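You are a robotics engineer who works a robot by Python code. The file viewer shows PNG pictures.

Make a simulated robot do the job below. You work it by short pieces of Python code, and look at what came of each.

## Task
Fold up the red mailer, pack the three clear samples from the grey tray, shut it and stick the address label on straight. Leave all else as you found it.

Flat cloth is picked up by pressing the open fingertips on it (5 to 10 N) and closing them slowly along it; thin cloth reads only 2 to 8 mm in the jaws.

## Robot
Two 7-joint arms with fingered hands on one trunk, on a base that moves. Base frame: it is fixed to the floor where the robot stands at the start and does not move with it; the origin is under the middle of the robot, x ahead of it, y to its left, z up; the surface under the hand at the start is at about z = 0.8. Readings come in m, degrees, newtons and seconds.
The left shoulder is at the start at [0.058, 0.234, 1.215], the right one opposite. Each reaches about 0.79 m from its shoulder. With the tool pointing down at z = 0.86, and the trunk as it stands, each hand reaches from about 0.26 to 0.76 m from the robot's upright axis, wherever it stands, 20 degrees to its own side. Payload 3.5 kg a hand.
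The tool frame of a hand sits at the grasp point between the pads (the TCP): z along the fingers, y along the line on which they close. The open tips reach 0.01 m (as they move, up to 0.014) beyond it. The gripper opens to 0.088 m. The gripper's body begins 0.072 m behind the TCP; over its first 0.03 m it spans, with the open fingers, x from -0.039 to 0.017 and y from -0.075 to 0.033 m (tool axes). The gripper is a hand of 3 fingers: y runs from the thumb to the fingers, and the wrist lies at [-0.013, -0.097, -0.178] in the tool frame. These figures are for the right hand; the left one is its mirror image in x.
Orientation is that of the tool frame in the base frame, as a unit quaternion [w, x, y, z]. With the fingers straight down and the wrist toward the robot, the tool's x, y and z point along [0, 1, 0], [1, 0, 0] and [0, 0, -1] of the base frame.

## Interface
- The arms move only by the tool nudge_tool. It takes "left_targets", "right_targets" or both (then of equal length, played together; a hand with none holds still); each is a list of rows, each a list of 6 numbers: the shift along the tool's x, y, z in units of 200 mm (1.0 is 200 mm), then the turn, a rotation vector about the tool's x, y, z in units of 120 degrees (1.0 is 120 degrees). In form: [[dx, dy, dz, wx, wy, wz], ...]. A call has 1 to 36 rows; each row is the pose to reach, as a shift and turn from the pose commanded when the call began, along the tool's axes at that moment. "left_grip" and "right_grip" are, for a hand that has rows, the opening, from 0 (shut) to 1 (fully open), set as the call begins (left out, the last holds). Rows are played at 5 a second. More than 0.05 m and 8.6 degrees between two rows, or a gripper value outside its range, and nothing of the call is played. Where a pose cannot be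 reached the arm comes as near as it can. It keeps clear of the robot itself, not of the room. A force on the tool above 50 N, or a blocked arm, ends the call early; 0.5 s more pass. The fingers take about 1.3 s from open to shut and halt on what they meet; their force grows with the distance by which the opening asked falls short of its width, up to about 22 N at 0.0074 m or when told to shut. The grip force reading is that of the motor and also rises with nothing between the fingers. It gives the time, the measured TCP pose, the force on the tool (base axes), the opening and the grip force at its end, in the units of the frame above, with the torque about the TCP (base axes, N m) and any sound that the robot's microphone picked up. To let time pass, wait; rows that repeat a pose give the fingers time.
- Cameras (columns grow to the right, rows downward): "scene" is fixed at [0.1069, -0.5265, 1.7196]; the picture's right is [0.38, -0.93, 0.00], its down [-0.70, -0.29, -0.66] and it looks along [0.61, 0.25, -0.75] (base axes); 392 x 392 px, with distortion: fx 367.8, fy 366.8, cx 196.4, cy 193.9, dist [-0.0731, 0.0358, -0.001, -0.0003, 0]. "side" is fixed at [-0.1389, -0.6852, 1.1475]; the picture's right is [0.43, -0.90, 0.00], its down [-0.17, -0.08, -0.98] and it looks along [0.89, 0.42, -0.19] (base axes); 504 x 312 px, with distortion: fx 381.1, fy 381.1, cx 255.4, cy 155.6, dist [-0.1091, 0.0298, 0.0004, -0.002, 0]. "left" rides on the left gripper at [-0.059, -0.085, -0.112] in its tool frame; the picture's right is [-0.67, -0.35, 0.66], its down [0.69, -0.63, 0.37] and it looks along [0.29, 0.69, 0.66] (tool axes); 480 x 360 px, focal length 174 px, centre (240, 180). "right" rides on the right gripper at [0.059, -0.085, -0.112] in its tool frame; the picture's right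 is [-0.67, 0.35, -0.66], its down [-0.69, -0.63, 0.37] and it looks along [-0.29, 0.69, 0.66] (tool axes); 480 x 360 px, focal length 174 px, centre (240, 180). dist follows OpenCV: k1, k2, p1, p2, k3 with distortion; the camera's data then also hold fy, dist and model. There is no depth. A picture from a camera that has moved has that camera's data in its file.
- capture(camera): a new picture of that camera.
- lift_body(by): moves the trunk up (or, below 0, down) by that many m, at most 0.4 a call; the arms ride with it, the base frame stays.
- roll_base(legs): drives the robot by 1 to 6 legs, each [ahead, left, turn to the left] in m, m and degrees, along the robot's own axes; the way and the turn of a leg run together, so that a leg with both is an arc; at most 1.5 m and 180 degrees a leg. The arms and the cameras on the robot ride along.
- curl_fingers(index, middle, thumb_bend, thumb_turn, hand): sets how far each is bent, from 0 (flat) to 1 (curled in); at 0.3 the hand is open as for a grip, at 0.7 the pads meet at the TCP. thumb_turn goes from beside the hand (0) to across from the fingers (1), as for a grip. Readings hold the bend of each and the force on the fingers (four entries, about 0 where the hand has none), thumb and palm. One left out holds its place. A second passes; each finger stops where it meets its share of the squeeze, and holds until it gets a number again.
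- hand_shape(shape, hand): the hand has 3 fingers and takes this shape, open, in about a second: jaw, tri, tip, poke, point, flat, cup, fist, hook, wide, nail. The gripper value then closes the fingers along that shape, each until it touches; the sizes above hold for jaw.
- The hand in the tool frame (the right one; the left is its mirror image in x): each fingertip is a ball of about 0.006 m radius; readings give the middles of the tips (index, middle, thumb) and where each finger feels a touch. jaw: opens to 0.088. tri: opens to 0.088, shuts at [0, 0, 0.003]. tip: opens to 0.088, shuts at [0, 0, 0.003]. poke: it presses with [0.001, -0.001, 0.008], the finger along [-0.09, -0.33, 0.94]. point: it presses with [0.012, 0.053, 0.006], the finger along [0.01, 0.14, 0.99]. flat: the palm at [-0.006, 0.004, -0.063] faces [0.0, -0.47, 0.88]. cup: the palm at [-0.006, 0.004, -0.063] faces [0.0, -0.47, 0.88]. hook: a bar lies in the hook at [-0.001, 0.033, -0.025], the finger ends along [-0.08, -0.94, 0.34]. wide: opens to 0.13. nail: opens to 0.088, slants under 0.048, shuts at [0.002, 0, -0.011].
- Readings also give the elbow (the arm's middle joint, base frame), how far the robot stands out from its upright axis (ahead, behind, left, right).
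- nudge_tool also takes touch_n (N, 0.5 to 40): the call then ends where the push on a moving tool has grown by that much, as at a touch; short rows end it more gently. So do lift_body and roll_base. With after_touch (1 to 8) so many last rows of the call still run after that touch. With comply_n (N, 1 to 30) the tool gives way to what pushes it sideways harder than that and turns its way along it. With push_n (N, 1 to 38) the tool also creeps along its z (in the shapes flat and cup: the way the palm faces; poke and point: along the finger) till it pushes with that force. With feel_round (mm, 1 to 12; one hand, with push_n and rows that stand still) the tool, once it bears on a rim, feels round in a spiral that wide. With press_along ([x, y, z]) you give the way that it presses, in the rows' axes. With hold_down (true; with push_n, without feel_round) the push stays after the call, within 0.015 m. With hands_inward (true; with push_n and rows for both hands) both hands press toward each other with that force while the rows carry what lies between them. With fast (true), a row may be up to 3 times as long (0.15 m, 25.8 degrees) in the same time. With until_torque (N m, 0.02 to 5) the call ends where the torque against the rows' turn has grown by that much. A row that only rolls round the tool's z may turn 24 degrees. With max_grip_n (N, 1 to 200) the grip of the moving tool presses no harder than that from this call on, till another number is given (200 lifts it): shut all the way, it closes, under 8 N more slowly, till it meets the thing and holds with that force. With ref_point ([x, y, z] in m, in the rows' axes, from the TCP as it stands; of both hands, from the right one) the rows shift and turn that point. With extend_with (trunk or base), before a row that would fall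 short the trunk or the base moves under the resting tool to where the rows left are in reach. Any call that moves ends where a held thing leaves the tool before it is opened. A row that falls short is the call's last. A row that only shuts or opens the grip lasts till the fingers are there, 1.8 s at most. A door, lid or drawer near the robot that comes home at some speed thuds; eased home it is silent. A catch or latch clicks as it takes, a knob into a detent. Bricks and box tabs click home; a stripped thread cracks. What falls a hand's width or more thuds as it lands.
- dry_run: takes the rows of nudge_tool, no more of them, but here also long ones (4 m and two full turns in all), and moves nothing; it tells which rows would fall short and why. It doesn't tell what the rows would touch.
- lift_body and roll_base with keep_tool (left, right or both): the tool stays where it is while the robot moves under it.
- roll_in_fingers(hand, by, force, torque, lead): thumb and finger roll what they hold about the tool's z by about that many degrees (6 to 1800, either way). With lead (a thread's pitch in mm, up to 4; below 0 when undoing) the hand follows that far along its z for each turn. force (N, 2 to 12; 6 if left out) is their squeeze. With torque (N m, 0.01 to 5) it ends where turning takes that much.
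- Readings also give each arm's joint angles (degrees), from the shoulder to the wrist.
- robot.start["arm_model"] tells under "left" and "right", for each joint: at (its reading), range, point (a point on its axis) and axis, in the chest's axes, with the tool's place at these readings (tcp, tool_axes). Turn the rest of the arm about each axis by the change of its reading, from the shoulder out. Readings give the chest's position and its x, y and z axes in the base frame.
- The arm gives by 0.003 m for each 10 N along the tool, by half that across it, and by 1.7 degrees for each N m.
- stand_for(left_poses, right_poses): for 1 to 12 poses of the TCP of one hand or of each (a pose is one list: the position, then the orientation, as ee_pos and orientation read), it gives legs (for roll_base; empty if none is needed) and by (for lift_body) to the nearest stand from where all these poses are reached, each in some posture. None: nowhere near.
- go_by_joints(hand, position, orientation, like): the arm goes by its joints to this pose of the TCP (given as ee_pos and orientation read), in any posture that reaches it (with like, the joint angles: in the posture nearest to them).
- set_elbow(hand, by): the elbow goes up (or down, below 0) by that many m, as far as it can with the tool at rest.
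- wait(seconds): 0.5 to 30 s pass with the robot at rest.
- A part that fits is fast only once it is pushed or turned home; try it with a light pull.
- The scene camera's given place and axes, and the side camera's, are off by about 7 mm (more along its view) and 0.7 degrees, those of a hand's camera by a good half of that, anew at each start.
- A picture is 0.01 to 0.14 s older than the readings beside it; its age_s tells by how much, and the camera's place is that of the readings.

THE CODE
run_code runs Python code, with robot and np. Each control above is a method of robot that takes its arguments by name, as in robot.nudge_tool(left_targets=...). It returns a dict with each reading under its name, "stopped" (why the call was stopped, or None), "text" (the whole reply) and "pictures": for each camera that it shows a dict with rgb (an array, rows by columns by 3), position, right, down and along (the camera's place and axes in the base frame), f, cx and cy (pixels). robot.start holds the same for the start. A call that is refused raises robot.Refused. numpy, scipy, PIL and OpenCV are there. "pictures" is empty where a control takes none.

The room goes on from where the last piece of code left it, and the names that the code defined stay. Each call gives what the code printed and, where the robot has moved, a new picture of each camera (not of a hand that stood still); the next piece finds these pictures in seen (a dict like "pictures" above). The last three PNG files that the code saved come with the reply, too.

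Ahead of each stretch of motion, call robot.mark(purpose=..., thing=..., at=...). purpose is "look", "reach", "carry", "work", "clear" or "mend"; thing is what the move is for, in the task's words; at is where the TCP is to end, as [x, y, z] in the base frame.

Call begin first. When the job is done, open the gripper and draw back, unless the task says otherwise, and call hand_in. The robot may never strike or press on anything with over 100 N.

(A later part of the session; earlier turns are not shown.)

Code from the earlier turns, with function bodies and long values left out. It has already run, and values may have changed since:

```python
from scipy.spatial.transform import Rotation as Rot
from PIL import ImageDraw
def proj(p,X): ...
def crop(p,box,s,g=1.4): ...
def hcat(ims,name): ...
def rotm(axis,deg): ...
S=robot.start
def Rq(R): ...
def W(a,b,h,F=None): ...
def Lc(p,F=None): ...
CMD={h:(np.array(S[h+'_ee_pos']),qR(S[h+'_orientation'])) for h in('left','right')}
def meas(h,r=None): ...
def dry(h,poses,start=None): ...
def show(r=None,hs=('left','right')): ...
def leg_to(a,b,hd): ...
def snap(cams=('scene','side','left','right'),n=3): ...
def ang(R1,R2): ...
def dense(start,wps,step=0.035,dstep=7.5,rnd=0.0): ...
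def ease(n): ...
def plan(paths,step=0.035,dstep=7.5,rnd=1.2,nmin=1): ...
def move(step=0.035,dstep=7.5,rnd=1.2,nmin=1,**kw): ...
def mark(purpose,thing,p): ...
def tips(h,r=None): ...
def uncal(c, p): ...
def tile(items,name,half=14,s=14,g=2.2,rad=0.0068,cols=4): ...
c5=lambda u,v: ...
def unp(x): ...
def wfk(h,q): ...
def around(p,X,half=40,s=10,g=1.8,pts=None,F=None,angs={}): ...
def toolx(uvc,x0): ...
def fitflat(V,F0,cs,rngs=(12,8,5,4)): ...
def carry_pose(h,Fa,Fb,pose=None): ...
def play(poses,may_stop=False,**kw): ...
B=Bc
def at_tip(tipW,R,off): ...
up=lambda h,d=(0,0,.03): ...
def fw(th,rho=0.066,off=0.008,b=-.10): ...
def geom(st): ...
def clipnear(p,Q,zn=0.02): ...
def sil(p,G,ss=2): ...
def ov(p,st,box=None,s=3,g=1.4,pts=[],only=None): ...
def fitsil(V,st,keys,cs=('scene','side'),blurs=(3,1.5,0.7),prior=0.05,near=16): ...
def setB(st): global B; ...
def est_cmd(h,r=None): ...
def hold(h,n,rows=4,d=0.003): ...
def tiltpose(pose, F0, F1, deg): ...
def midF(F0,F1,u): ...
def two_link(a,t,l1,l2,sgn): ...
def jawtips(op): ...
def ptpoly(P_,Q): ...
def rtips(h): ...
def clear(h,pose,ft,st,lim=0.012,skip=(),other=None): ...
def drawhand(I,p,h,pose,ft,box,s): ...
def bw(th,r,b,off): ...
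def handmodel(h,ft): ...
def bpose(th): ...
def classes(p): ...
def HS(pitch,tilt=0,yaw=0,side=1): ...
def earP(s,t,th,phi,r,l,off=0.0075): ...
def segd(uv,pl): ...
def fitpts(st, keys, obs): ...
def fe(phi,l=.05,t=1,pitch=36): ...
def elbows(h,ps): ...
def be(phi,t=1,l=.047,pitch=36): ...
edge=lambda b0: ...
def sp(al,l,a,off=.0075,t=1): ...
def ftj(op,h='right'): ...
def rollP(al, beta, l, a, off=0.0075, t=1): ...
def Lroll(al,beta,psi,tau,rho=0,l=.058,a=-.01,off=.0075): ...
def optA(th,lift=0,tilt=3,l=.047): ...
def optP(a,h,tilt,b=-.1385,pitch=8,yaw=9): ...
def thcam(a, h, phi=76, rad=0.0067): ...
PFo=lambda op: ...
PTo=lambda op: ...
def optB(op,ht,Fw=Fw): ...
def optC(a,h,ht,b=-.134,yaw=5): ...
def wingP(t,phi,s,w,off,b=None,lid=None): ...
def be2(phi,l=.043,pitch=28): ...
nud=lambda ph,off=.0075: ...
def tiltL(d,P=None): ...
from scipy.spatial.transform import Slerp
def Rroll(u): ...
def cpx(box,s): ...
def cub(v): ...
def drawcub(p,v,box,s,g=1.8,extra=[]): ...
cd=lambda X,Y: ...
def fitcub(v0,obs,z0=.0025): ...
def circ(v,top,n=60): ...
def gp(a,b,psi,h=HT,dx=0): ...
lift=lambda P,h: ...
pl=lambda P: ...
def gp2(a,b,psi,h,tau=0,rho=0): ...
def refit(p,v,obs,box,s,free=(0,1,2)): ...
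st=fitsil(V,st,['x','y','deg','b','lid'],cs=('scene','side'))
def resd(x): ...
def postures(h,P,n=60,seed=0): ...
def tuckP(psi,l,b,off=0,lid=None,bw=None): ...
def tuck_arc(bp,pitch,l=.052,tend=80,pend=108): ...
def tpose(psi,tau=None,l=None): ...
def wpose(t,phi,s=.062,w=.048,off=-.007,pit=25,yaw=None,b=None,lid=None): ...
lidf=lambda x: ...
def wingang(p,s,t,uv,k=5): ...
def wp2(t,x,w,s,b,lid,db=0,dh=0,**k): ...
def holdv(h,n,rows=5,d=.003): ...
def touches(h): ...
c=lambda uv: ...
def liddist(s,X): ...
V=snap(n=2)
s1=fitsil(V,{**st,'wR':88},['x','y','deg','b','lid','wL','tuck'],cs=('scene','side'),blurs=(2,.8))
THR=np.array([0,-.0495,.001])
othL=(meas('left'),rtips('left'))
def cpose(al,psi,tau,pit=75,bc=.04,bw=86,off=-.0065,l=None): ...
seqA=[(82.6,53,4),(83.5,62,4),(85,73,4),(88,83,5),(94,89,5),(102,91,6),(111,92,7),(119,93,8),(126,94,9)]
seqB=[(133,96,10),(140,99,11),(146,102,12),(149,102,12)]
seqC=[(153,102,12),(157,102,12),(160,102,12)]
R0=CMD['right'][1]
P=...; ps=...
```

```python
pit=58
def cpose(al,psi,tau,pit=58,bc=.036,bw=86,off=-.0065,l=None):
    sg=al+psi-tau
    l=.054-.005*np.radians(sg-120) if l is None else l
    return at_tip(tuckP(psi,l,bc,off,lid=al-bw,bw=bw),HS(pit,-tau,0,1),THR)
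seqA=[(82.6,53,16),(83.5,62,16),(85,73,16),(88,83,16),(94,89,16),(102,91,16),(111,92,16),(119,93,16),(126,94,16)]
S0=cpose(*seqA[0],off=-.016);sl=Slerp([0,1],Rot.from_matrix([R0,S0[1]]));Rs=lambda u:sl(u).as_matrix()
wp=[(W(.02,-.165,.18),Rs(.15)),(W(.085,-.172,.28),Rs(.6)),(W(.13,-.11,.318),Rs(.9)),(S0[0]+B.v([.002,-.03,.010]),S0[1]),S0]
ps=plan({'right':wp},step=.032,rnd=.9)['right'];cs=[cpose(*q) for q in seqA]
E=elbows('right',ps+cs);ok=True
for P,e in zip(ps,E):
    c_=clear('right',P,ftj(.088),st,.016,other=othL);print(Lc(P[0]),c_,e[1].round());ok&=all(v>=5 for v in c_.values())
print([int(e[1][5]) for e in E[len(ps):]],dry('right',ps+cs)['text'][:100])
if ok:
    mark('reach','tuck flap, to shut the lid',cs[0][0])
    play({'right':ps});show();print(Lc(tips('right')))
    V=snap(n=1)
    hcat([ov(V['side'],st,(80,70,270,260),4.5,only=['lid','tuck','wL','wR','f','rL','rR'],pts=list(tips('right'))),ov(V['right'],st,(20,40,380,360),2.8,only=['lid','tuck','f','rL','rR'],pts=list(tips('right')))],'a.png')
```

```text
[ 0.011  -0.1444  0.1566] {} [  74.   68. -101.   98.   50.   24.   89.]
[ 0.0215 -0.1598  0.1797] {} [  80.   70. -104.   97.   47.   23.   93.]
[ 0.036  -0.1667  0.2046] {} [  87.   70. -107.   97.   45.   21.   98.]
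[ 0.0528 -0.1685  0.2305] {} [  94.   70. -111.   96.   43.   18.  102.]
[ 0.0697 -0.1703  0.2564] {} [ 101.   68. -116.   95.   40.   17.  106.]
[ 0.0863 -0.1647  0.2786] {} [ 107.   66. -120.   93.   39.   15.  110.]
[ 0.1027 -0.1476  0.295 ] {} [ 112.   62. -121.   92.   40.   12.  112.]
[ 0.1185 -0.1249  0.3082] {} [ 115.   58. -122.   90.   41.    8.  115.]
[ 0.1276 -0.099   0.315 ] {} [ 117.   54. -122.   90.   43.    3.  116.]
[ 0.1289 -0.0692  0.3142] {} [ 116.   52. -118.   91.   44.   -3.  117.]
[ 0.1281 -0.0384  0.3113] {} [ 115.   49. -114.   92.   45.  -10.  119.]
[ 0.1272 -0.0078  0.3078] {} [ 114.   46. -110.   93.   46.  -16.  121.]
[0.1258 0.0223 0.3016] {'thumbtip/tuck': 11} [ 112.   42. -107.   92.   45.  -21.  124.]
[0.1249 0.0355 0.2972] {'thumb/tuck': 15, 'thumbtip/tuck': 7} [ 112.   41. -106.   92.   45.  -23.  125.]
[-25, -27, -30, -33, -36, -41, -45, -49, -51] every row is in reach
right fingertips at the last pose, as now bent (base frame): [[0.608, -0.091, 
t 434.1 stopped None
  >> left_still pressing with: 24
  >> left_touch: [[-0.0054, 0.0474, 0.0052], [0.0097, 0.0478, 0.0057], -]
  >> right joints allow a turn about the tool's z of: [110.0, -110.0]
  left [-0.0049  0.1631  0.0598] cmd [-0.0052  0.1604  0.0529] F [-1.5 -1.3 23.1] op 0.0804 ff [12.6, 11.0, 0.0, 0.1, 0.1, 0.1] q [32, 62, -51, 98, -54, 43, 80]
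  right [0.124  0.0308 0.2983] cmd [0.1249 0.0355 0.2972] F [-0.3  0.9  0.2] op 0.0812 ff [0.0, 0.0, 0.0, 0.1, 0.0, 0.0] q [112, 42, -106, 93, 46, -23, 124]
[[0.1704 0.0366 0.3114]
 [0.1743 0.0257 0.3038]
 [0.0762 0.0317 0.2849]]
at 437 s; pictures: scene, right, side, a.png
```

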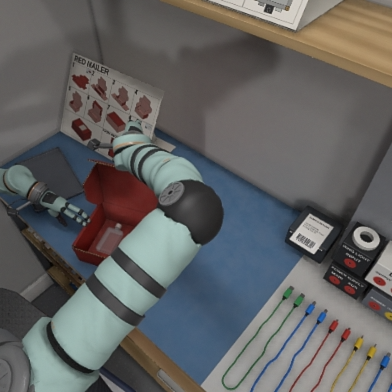

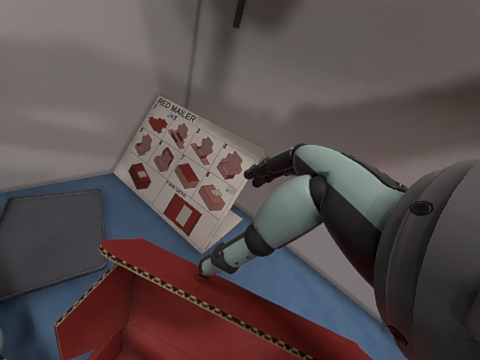

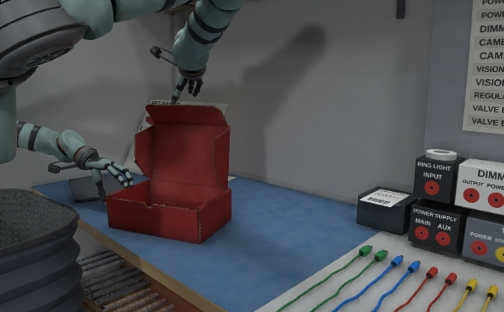

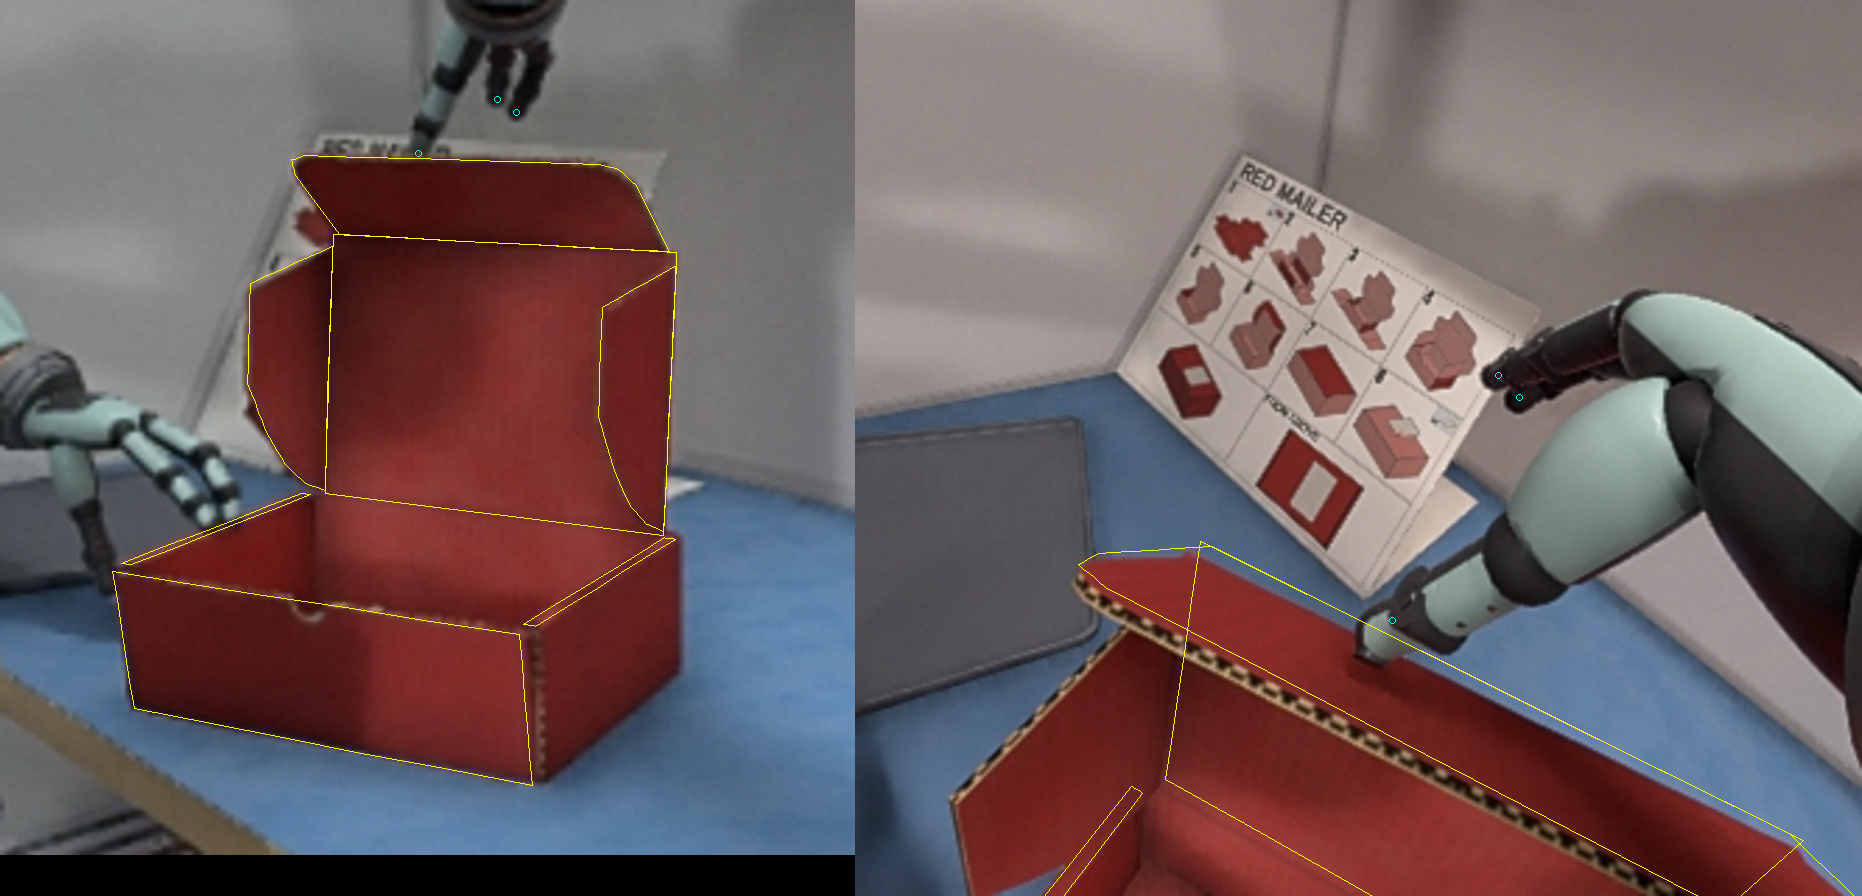

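```python
CMD['right']=meas('right')
dv=B.v([-.001,0,-.001])
seqA=[(82.6,53,16),(83.5,62,16),(85,73,16),(88,83,16),(93,88,16),(99,90,16),(103,91,16)]
ps=[(cpose(*q)[0]+dv,cpose(*q)[1]) for q in seqA]
mark('work','shut the lid of the red mailer',cpose(160,102,12)[0])
play({'right':ps},may_stop=True);show();print(Lc(tips('right')),touches('right'))
V=snap(n=1)
s1=fitsil(V,{**st,'lid':16,'tuck':91},['b','lid','tuck'],cs=('side',),blurs=(2,.8))
hcat([ov(V['side'],s1,(80,70,270,260),4.5,only=['lid','tuck','f'],pts=list(tips('right'))),ov(V['right'],s1,(20,40,380,360),2.8,only=['lid','tuck','f','rR'],pts=list(tips('right')))],'a.png')
hcat([crop(V['scene'],(65,170,135,240),12),crop(V['left'],(30,50,260,230),4.5,1.8)],'b.png')
```

```text
t 439.6 stopped None
  >> left_still pressing with: 24
  >> left_touch: [[-0.0048, 0.0466, 0.0049], [0.0097, 0.0482, 0.0058], -]
  >> right_touch: [-, -, [-0.0047, -0.0557, 0.0055]]
  >> right joints allow a turn about the tool's z of: [110.0, -340.0]
  left [-0.0048  0.1631  0.0599] cmd [-0.0052  0.1604  0.0529] F [-0.1 -0.2 22.8] op 0.0804 ff [12.4, 10.9, 0.1, 0.0, 0.0, 0.0] q [32, 62, -51, 97, -54, 43, 80]
  right [0.049  0.0375 0.2387] cmd [0.0473 0.0355 0.2388] F [-0.8 -1.7  4. ] op 0.0791 ff [0.0, 0.0, 0.0, 0.0, 4.5, 0.0] q [98, 47, -97, 112, 32, -43, 136]
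[[ 9.520e-02  4.340e-02  2.522e-01]
 [ 9.920e-02  3.240e-02  2.447e-01]
 [-2.000e-04  3.750e-02  2.238e-01]] [None, None, array([-0.0025,  0.0362,  0.2163])]
cost 0.1 {'b': 90.1, 'lid': 16.0, 'tuck': 93.0} room [-0.038   0.0489]
at 442 s; pictures: scene, right, side, a.png, b.png
```

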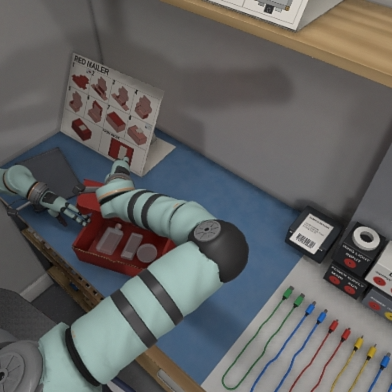

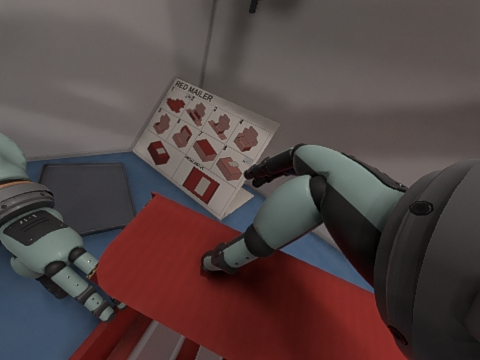

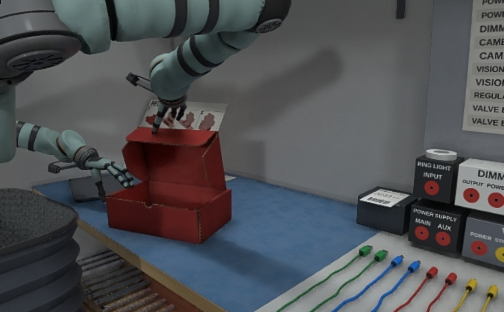

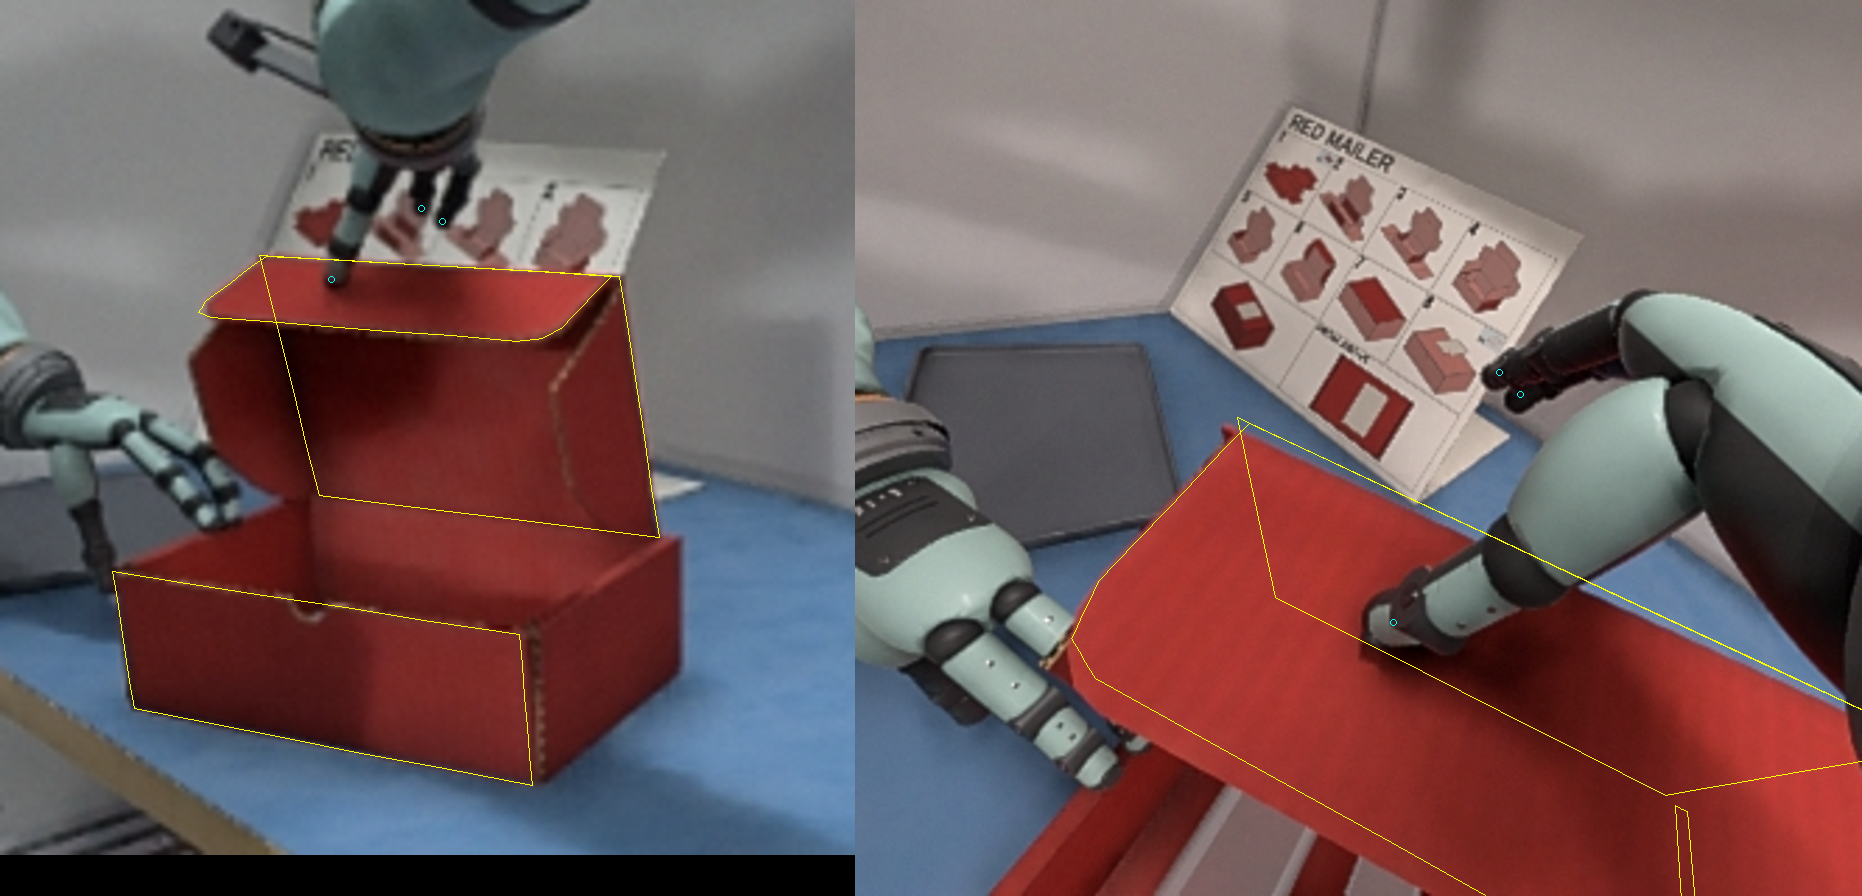

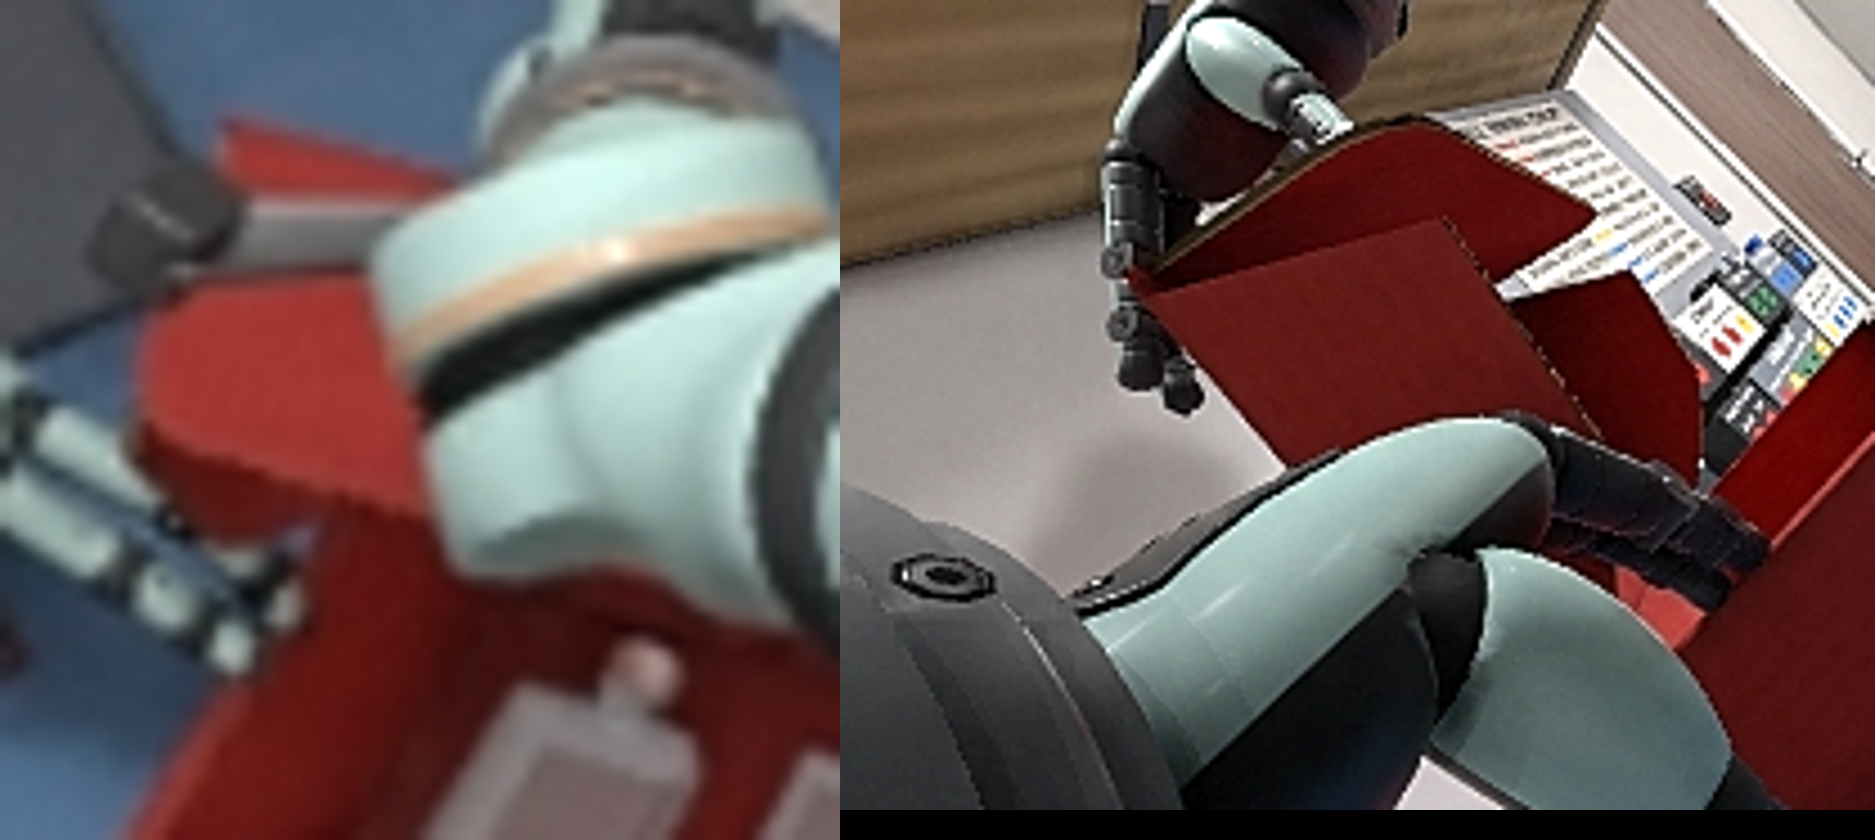

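```python
CMD['right']=meas('right')
def lnow(al,psi,tau,l0=.041,sg0=106+93-16): return l0-.0045*np.radians(al+psi-tau-sg0)
def cp2(al,psi,tau,bw): return cpose(al,psi,tau,bw=bw,bc=.0375,l=lnow(al,psi,tau))
d0=CMD['right'][0]-cp2(106,93,16,90)[0];print(d0@B.R)
ps=[(cp2(a_,p_,16,90)[0]+d0*.7,cp2(a_,p_,16,90)[1]) for a_,p_ in((110,93),(116,93),(122,93),(128,94),(132,95))]
r=play({'right':ps},touch_n=4);show();print(Lc(tips('right')),touches('right'),touches('left'))
V=snap(n=1)
s1=fitsil(V,{**st,'b':90,'lid':42,'tuck':95},['b','lid','tuck'],cs=('side',),blurs=(2,.8))
hcat([ov(V['side'],s1,(80,70,270,260),4.5,only=['lid','tuck','f'],pts=list(tips('right'))),ov(V['right'],s1,(20,40,380,360),2.8,only=['tuck','f'],pts=list(tips('right')))],'a.png')
hcat([crop(V['scene'],(55,170,195,300),6),crop(V['left'],(70,50,300,230),4.5,1.8)],'b.png')
```

```text
[0.0058907  0.00056533 0.00246698]
t 447.5 stopped None
  >> left_still pressing with: 24
  >> left_touch: [[-0.0058, 0.0468, 0.0048], [0.01, 0.0511, 0.0063], -]
  >> right_touch: [-, -, [-0.0029, -0.0437, 0.0056]]
  >> right joints allow a turn about the tool's z of: [50.0, -320.0]
  left [-0.0047  0.1634  0.06  ] cmd [-0.0052  0.1604  0.0529] F [-0.2  0.1 23. ] op 0.0807 ff [11.0, 15.8, 0.1, 0.1, 0.0, 0.0] q [32, 62, -51, 97, -54, 43, 80]
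  right [-0.0052  0.0367  0.1859] cmd [-0.0043  0.0374  0.1873] F [-0.9 -0.1  4.2] op 0.0769 ff [0.0, 0.0, 0.0, 0.0, 3.6, 0.1] q [88, 47, -96, 121, 23, -54, 144]
[[ 0.0413  0.0421  0.1989]
 [ 0.0451  0.0312  0.1913]
 [-0.0495  0.0379  0.1729]] [None, None, array([-0.0456,  0.0375,  0.1681])] [array([-0.0117,  0.1206,  0.0793]), array([0.0039, 0.1157, 0.0801]), None]
cost 0.5 {'b': 88.8, 'lid': 35.6, 'tuck': 99.1} room [-0.038   0.0489]
at 450 s; pictures: scene, right, side, a.png, b.png
```

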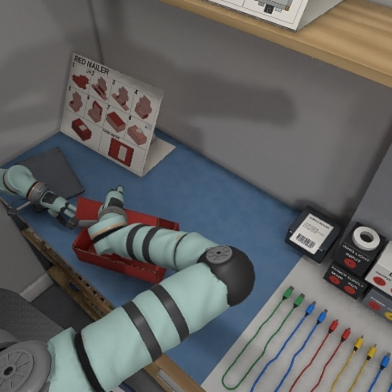

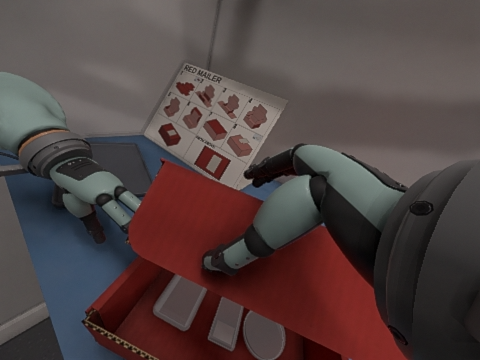

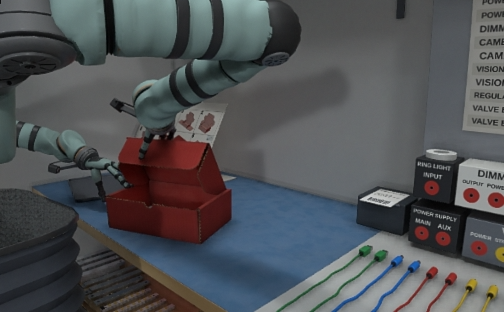

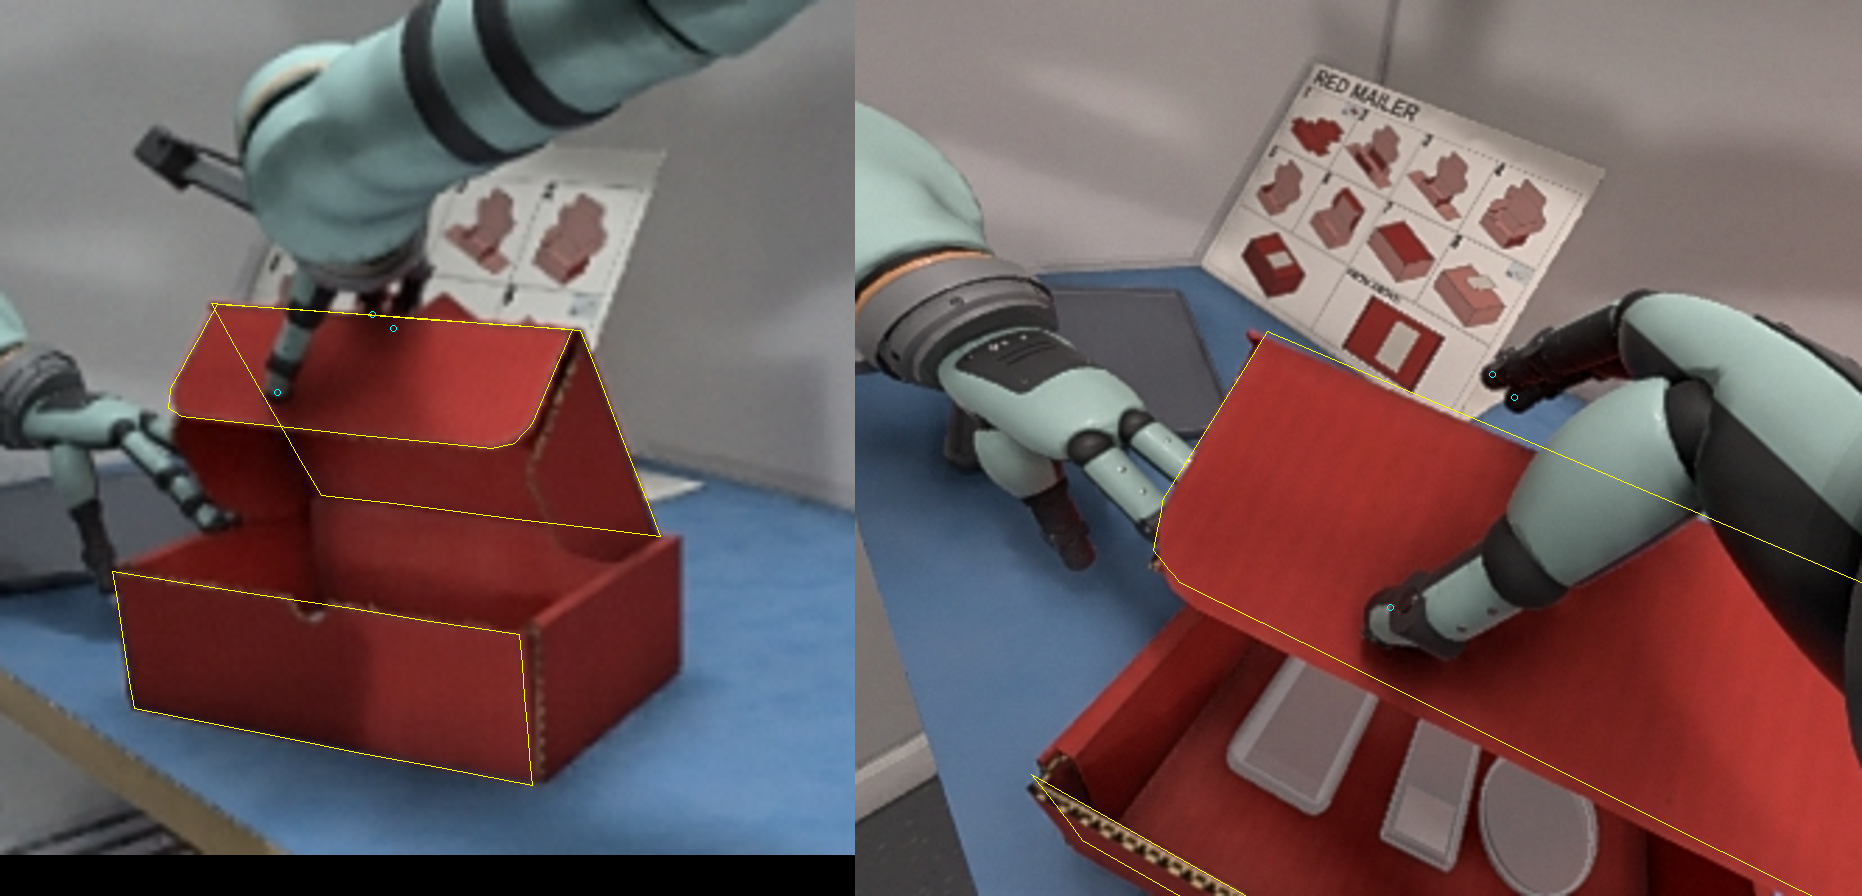

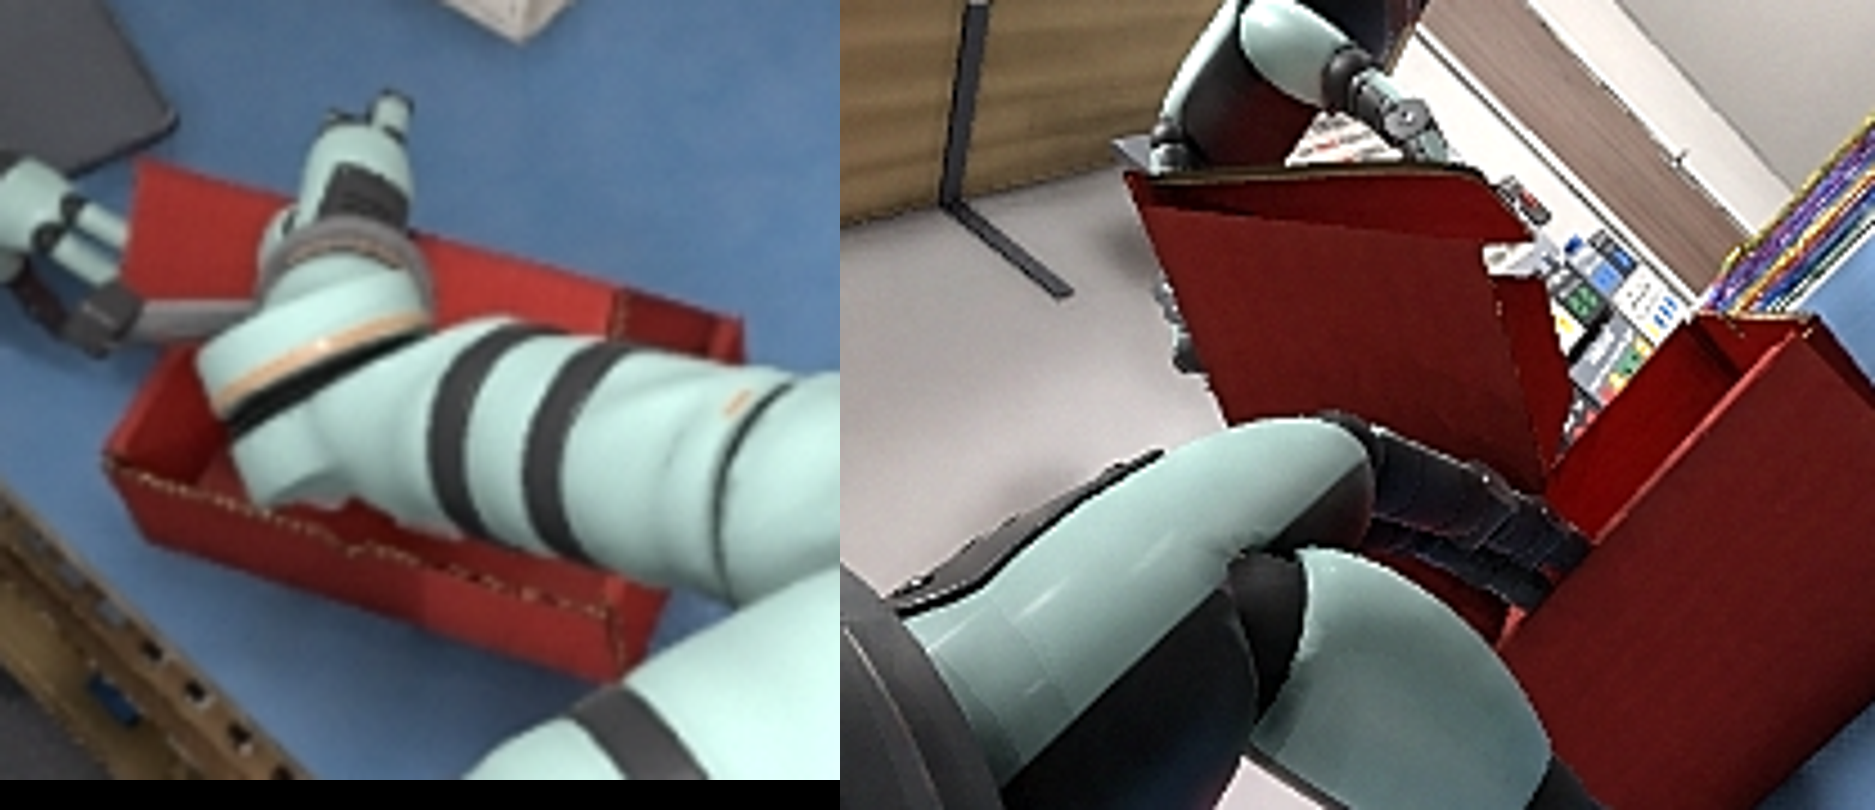

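```python
print(Lc(tips('left')))
Pc=est_cmd('left');Pm=meas('left');ti=tips('left')[0]
def lp_(rot,db,dz): return (ti+rotm([0,0,1],rot)@(Pm[0]-ti)+B.v([0,db,dz]),rotm([0,0,1],rot)@Pm[1])
rows=[lp_(0,0,0),lp_(1.5,.0005,.0035),lp_(5,.003,.006),lp_(8,.004,.0065)]
mark('mend','left wall of the red mailer, to hold it down',rows[-1][0])
CMD['left']=Pc;play({'left':rows},may_stop=True);show();print(Lc(tips('left')),touches('left'),touches('right'))
V=snap(n=1)
s1=fitsil(V,s1,['x','y','deg','b','lid','tuck'],cs=('side','scene'),blurs=(2,.8))
hcat([ov(V['side'],s1,(100,130,240,250),6.5,only=['lid','tuck','f'],pts=list(tips('right'))),crop(V['left'],(120,70,300,230),5.5,2)],'a.png')
```

```text
[[-0.0112  0.1212  0.0825]
 [ 0.0033  0.1182  0.0816]
 [-0.004   0.2054  0.0344]]
t 452.1 stopped None
  >> left_touch: [[-0.0065, 0.0431, 0.0086], [0.0087, 0.0441, 0.0101], -]
  >> right_touch: [-, -, [-0.0015, -0.0441, 0.0047]]
  >> left joints allow a turn about the tool's z of: [230.0, -130.0]
  left [-0.0102  0.1698  0.0678] cmd [-0.0106  0.1679  0.0665] F [-0.2  0.2  5.2] op 0.0789 ff [4.8, 1.2, 0.0, 0.0, 0.1, 0.1] q [30, 67, -52, 107, -54, 28, 92]
  right [-0.0052  0.0362  0.1861] cmd [-0.0043  0.0374  0.1873] F [-1.1  0.8  2.9] op 0.0769 ff [0.1, 0.0, 0.1, 0.0, 2.4, 0.1] q [88, 48, -96, 121, 23, -54, 144]
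[[-0.0104  0.1325  0.0828]
 [ 0.0038  0.1306  0.0857]
 [-0.0154  0.2123  0.0434]] [array([-0.0119,  0.1274,  0.0807]), array([0.0034, 0.1275, 0.08  ]), None] [None, None, array([-0.0464,  0.0376,  0.1696])]
cost 1.2 {'x': 0.5755, 'y': -0.1227, 'deg': 8.4, 'b': 86.5, 'lid': 37.2, 'tuck': 94.9} room [-0.0301  0.0603]
at 454 s; pictures: scene, left, side, a.png
```

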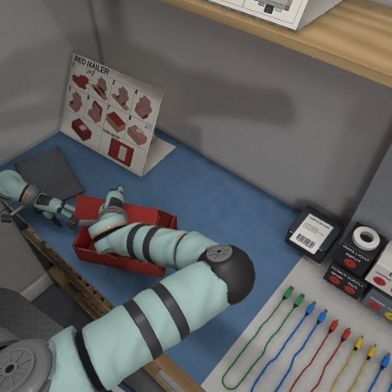

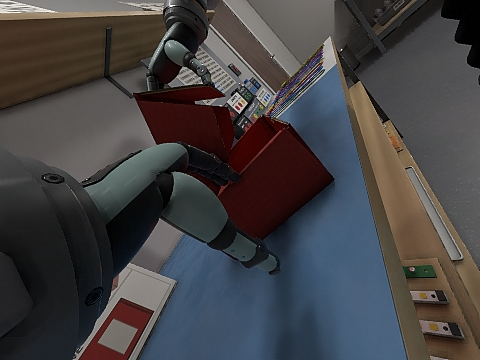

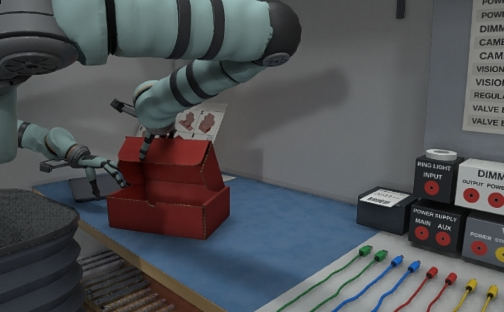

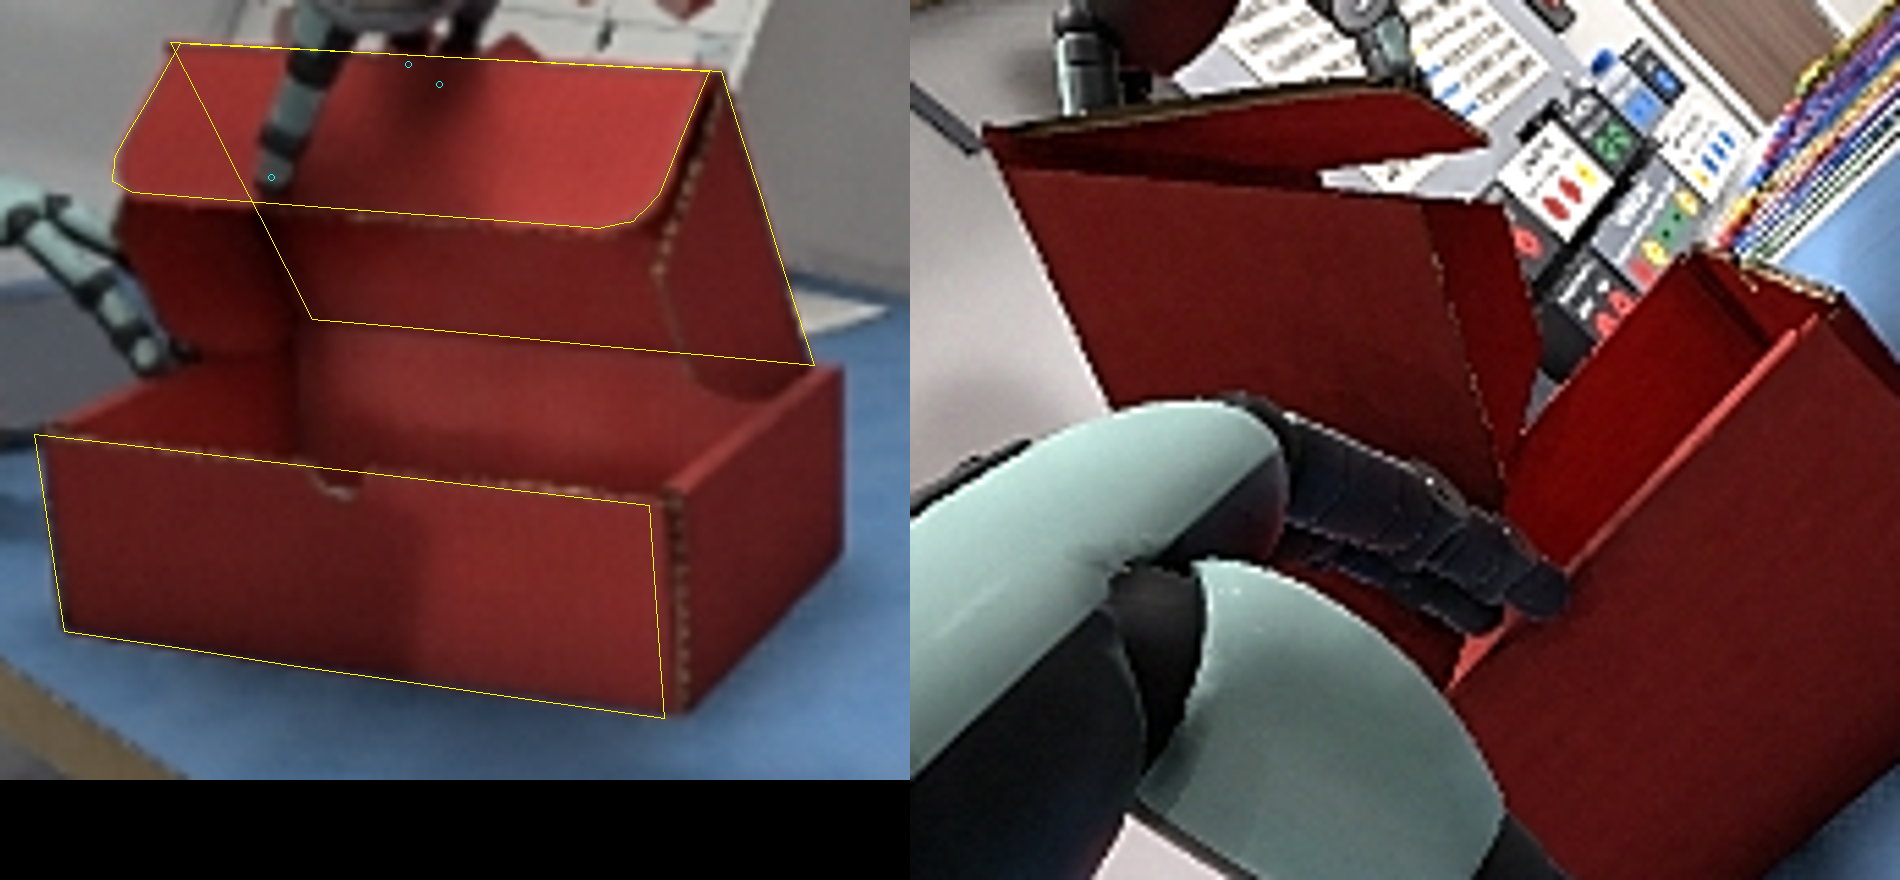

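```python
s2=fitsil(V,{**s1,'f':88},['x','y','deg','b','f','lid','tuck','wR'],cs=('side','scene'),blurs=(1.5,.7))
Bp=B;st.update({k:s2[k] for k in('x','y','deg','b','lid','tuck','f')});setB(st)
print(S['left_fingertips'],Lc(tips('left')),touches('left'),touches('right'),Lc(tips('right')))
print('heading of left hand',np.degrees(np.arctan2(*(meas('left')[1][:,0]@B.R)[[1,0]])))
p=V['left'];I=crop(p,(180,100,350,260),5.5,2.2);d=ImageDraw.Draw(I)
for X in [W(a_,.125,0) for a_ in np.linspace(-.0795,.0795,7)]+[W(a_,.125,.081) for a_ in np.linspace(-.0795,.0795,9)]:
    u,v=(proj(p,X)+.5-[180,100])*5.5;d.ellipse([u-2,v-2,u+2,v+2],outline=(255,255,0))
hcat([I,ov(V['scene'],st,(55,170,195,300),6.5,only=['f','rL','rR','lid','tuck'],pts=list(tips('left')))],'a.png')
```

```text
cost 1.4 {'x': 0.5755, 'y': -0.1227, 'deg': 8.4, 'b': 86.5, 'f': 88.0, 'lid': 37.2, 'tuck': 94.9, 'wR': 97.0} room [-0.0301  0.0603]
[[-0.0044, 0.0398, 0.0044], [0.0095, 0.0442, 0.0036], [-0.0005, -0.0492, 0.0011]] [[-0.0115  0.1257  0.0828]
 [ 0.0025  0.1227  0.0857]
 [-0.0101  0.2056  0.0434]] [array([-0.0134,  0.1207,  0.0807]), array([0.0018, 0.1196, 0.08  ]), None] [None, None, array([-0.0551,  0.034 ,  0.1696])] [[ 0.0326  0.031   0.1992]
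 [ 0.0355  0.0199  0.1915]
 [-0.0582  0.0339  0.1731]]
heading of left hand 1.9908360983779905
at 454 s; pictures: a.png
```

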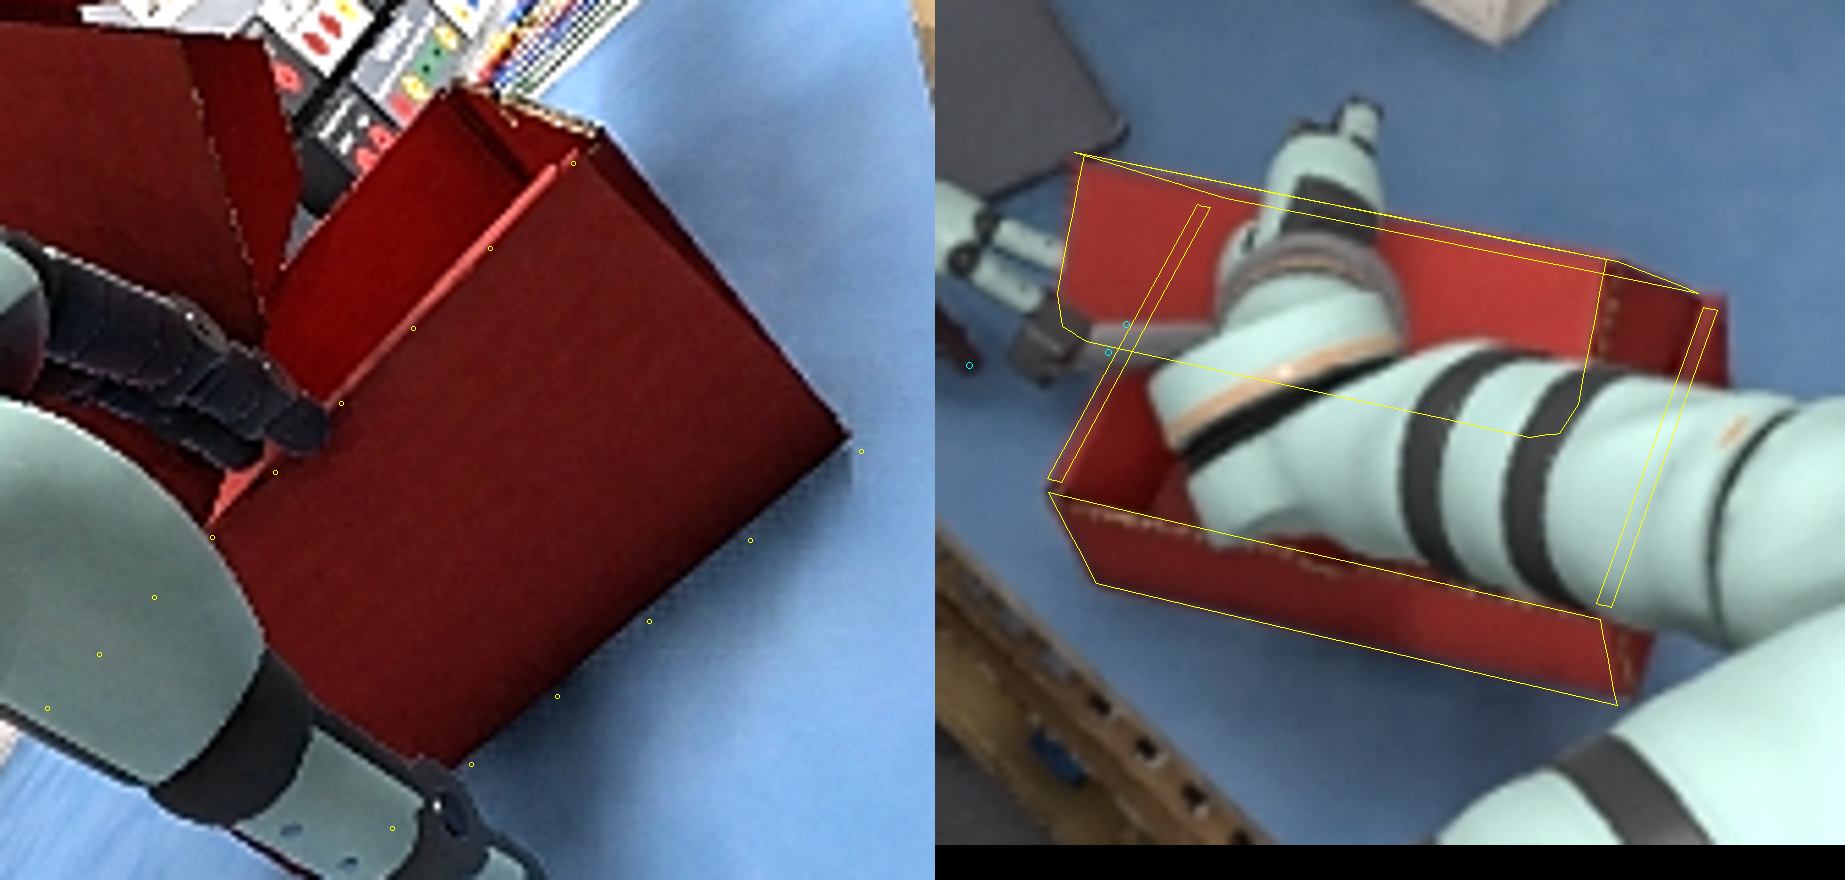

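```python
CMD['left']=est_cmd('left')
play({'left':[up('left',(0,0,.004)),up('left',(0,0,.008)),up('left',(0,0,.009))]},may_stop=True);show();print(S['left_fingertips'],Lc(tips('left')),touches('left'),touches('right'))
V=snap(n=1)
s2=fitsil(V,st,['x','y','deg','b','lid','tuck'],cs=('side','scene'),blurs=(1.5,.7))
p=V['left'];I=crop(p,(180,100,350,260),5.5,2.2);d=ImageDraw.Draw(I)
for X in [W(a_,.125,0) for a_ in np.linspace(-.0795,.0795,7)]+[W(a_,.125,.081) for a_ in np.linspace(-.0795,.0795,9)]:
    u,v=(proj(p,X)+.5-[180,100])*5.5;d.ellipse([u-2,v-2,u+2,v+2],outline=(255,255,0))
hcat([I,ov(V['side'],s2,(100,130,240,250),6.5,only=['f','rL','rR','lid','tuck'],pts=list(tips('left')))],'a.png')
```

```text
t 457.6 stopped None
  >> right_touch: [-, -, [-0.0017, -0.0447, 0.0049]]
  >> left joints allow a turn about the tool's z of: [230.0, -120.0]
  left [-0.0099  0.1637  0.0742] cmd [-0.0083  0.1625  0.0754] F [ 0.   0.1 -0.4] op 0.0816 ff [0.0, 0.1, 0.0, 0.0, 0.0, 0.0] q [30, 68, -53, 108, -55, 28, 94]
  right [-0.0134  0.0297  0.1853] cmd [-0.0131  0.0304  0.1873] F [-1.4  0.4  1.9] op 0.0769 ff [0.1, 0.0, 0.1, 0.0, 2.6, 0.1] q [88, 48, -96, 121, 23, -54, 144]
[[-0.005, 0.047, 0.0028], [0.0091, 0.0494, 0.0035], [-0.0005, -0.0492, 0.0011]] [[-0.0136  0.1208  0.0938]
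 [ 0.0006  0.1188  0.0944]
 [-0.0117  0.2066  0.0501]] None [None, None, array([-0.0548,  0.0344,  0.1684])]
cost 0.9 {'x': 0.575, 'y': -0.1228, 'deg': 8.9, 'b': 86.7, 'lid': 36.7, 'tuck': 94.5} room [-0.0306  0.0602]
at 460 s; pictures: scene, left, side, a.png
```

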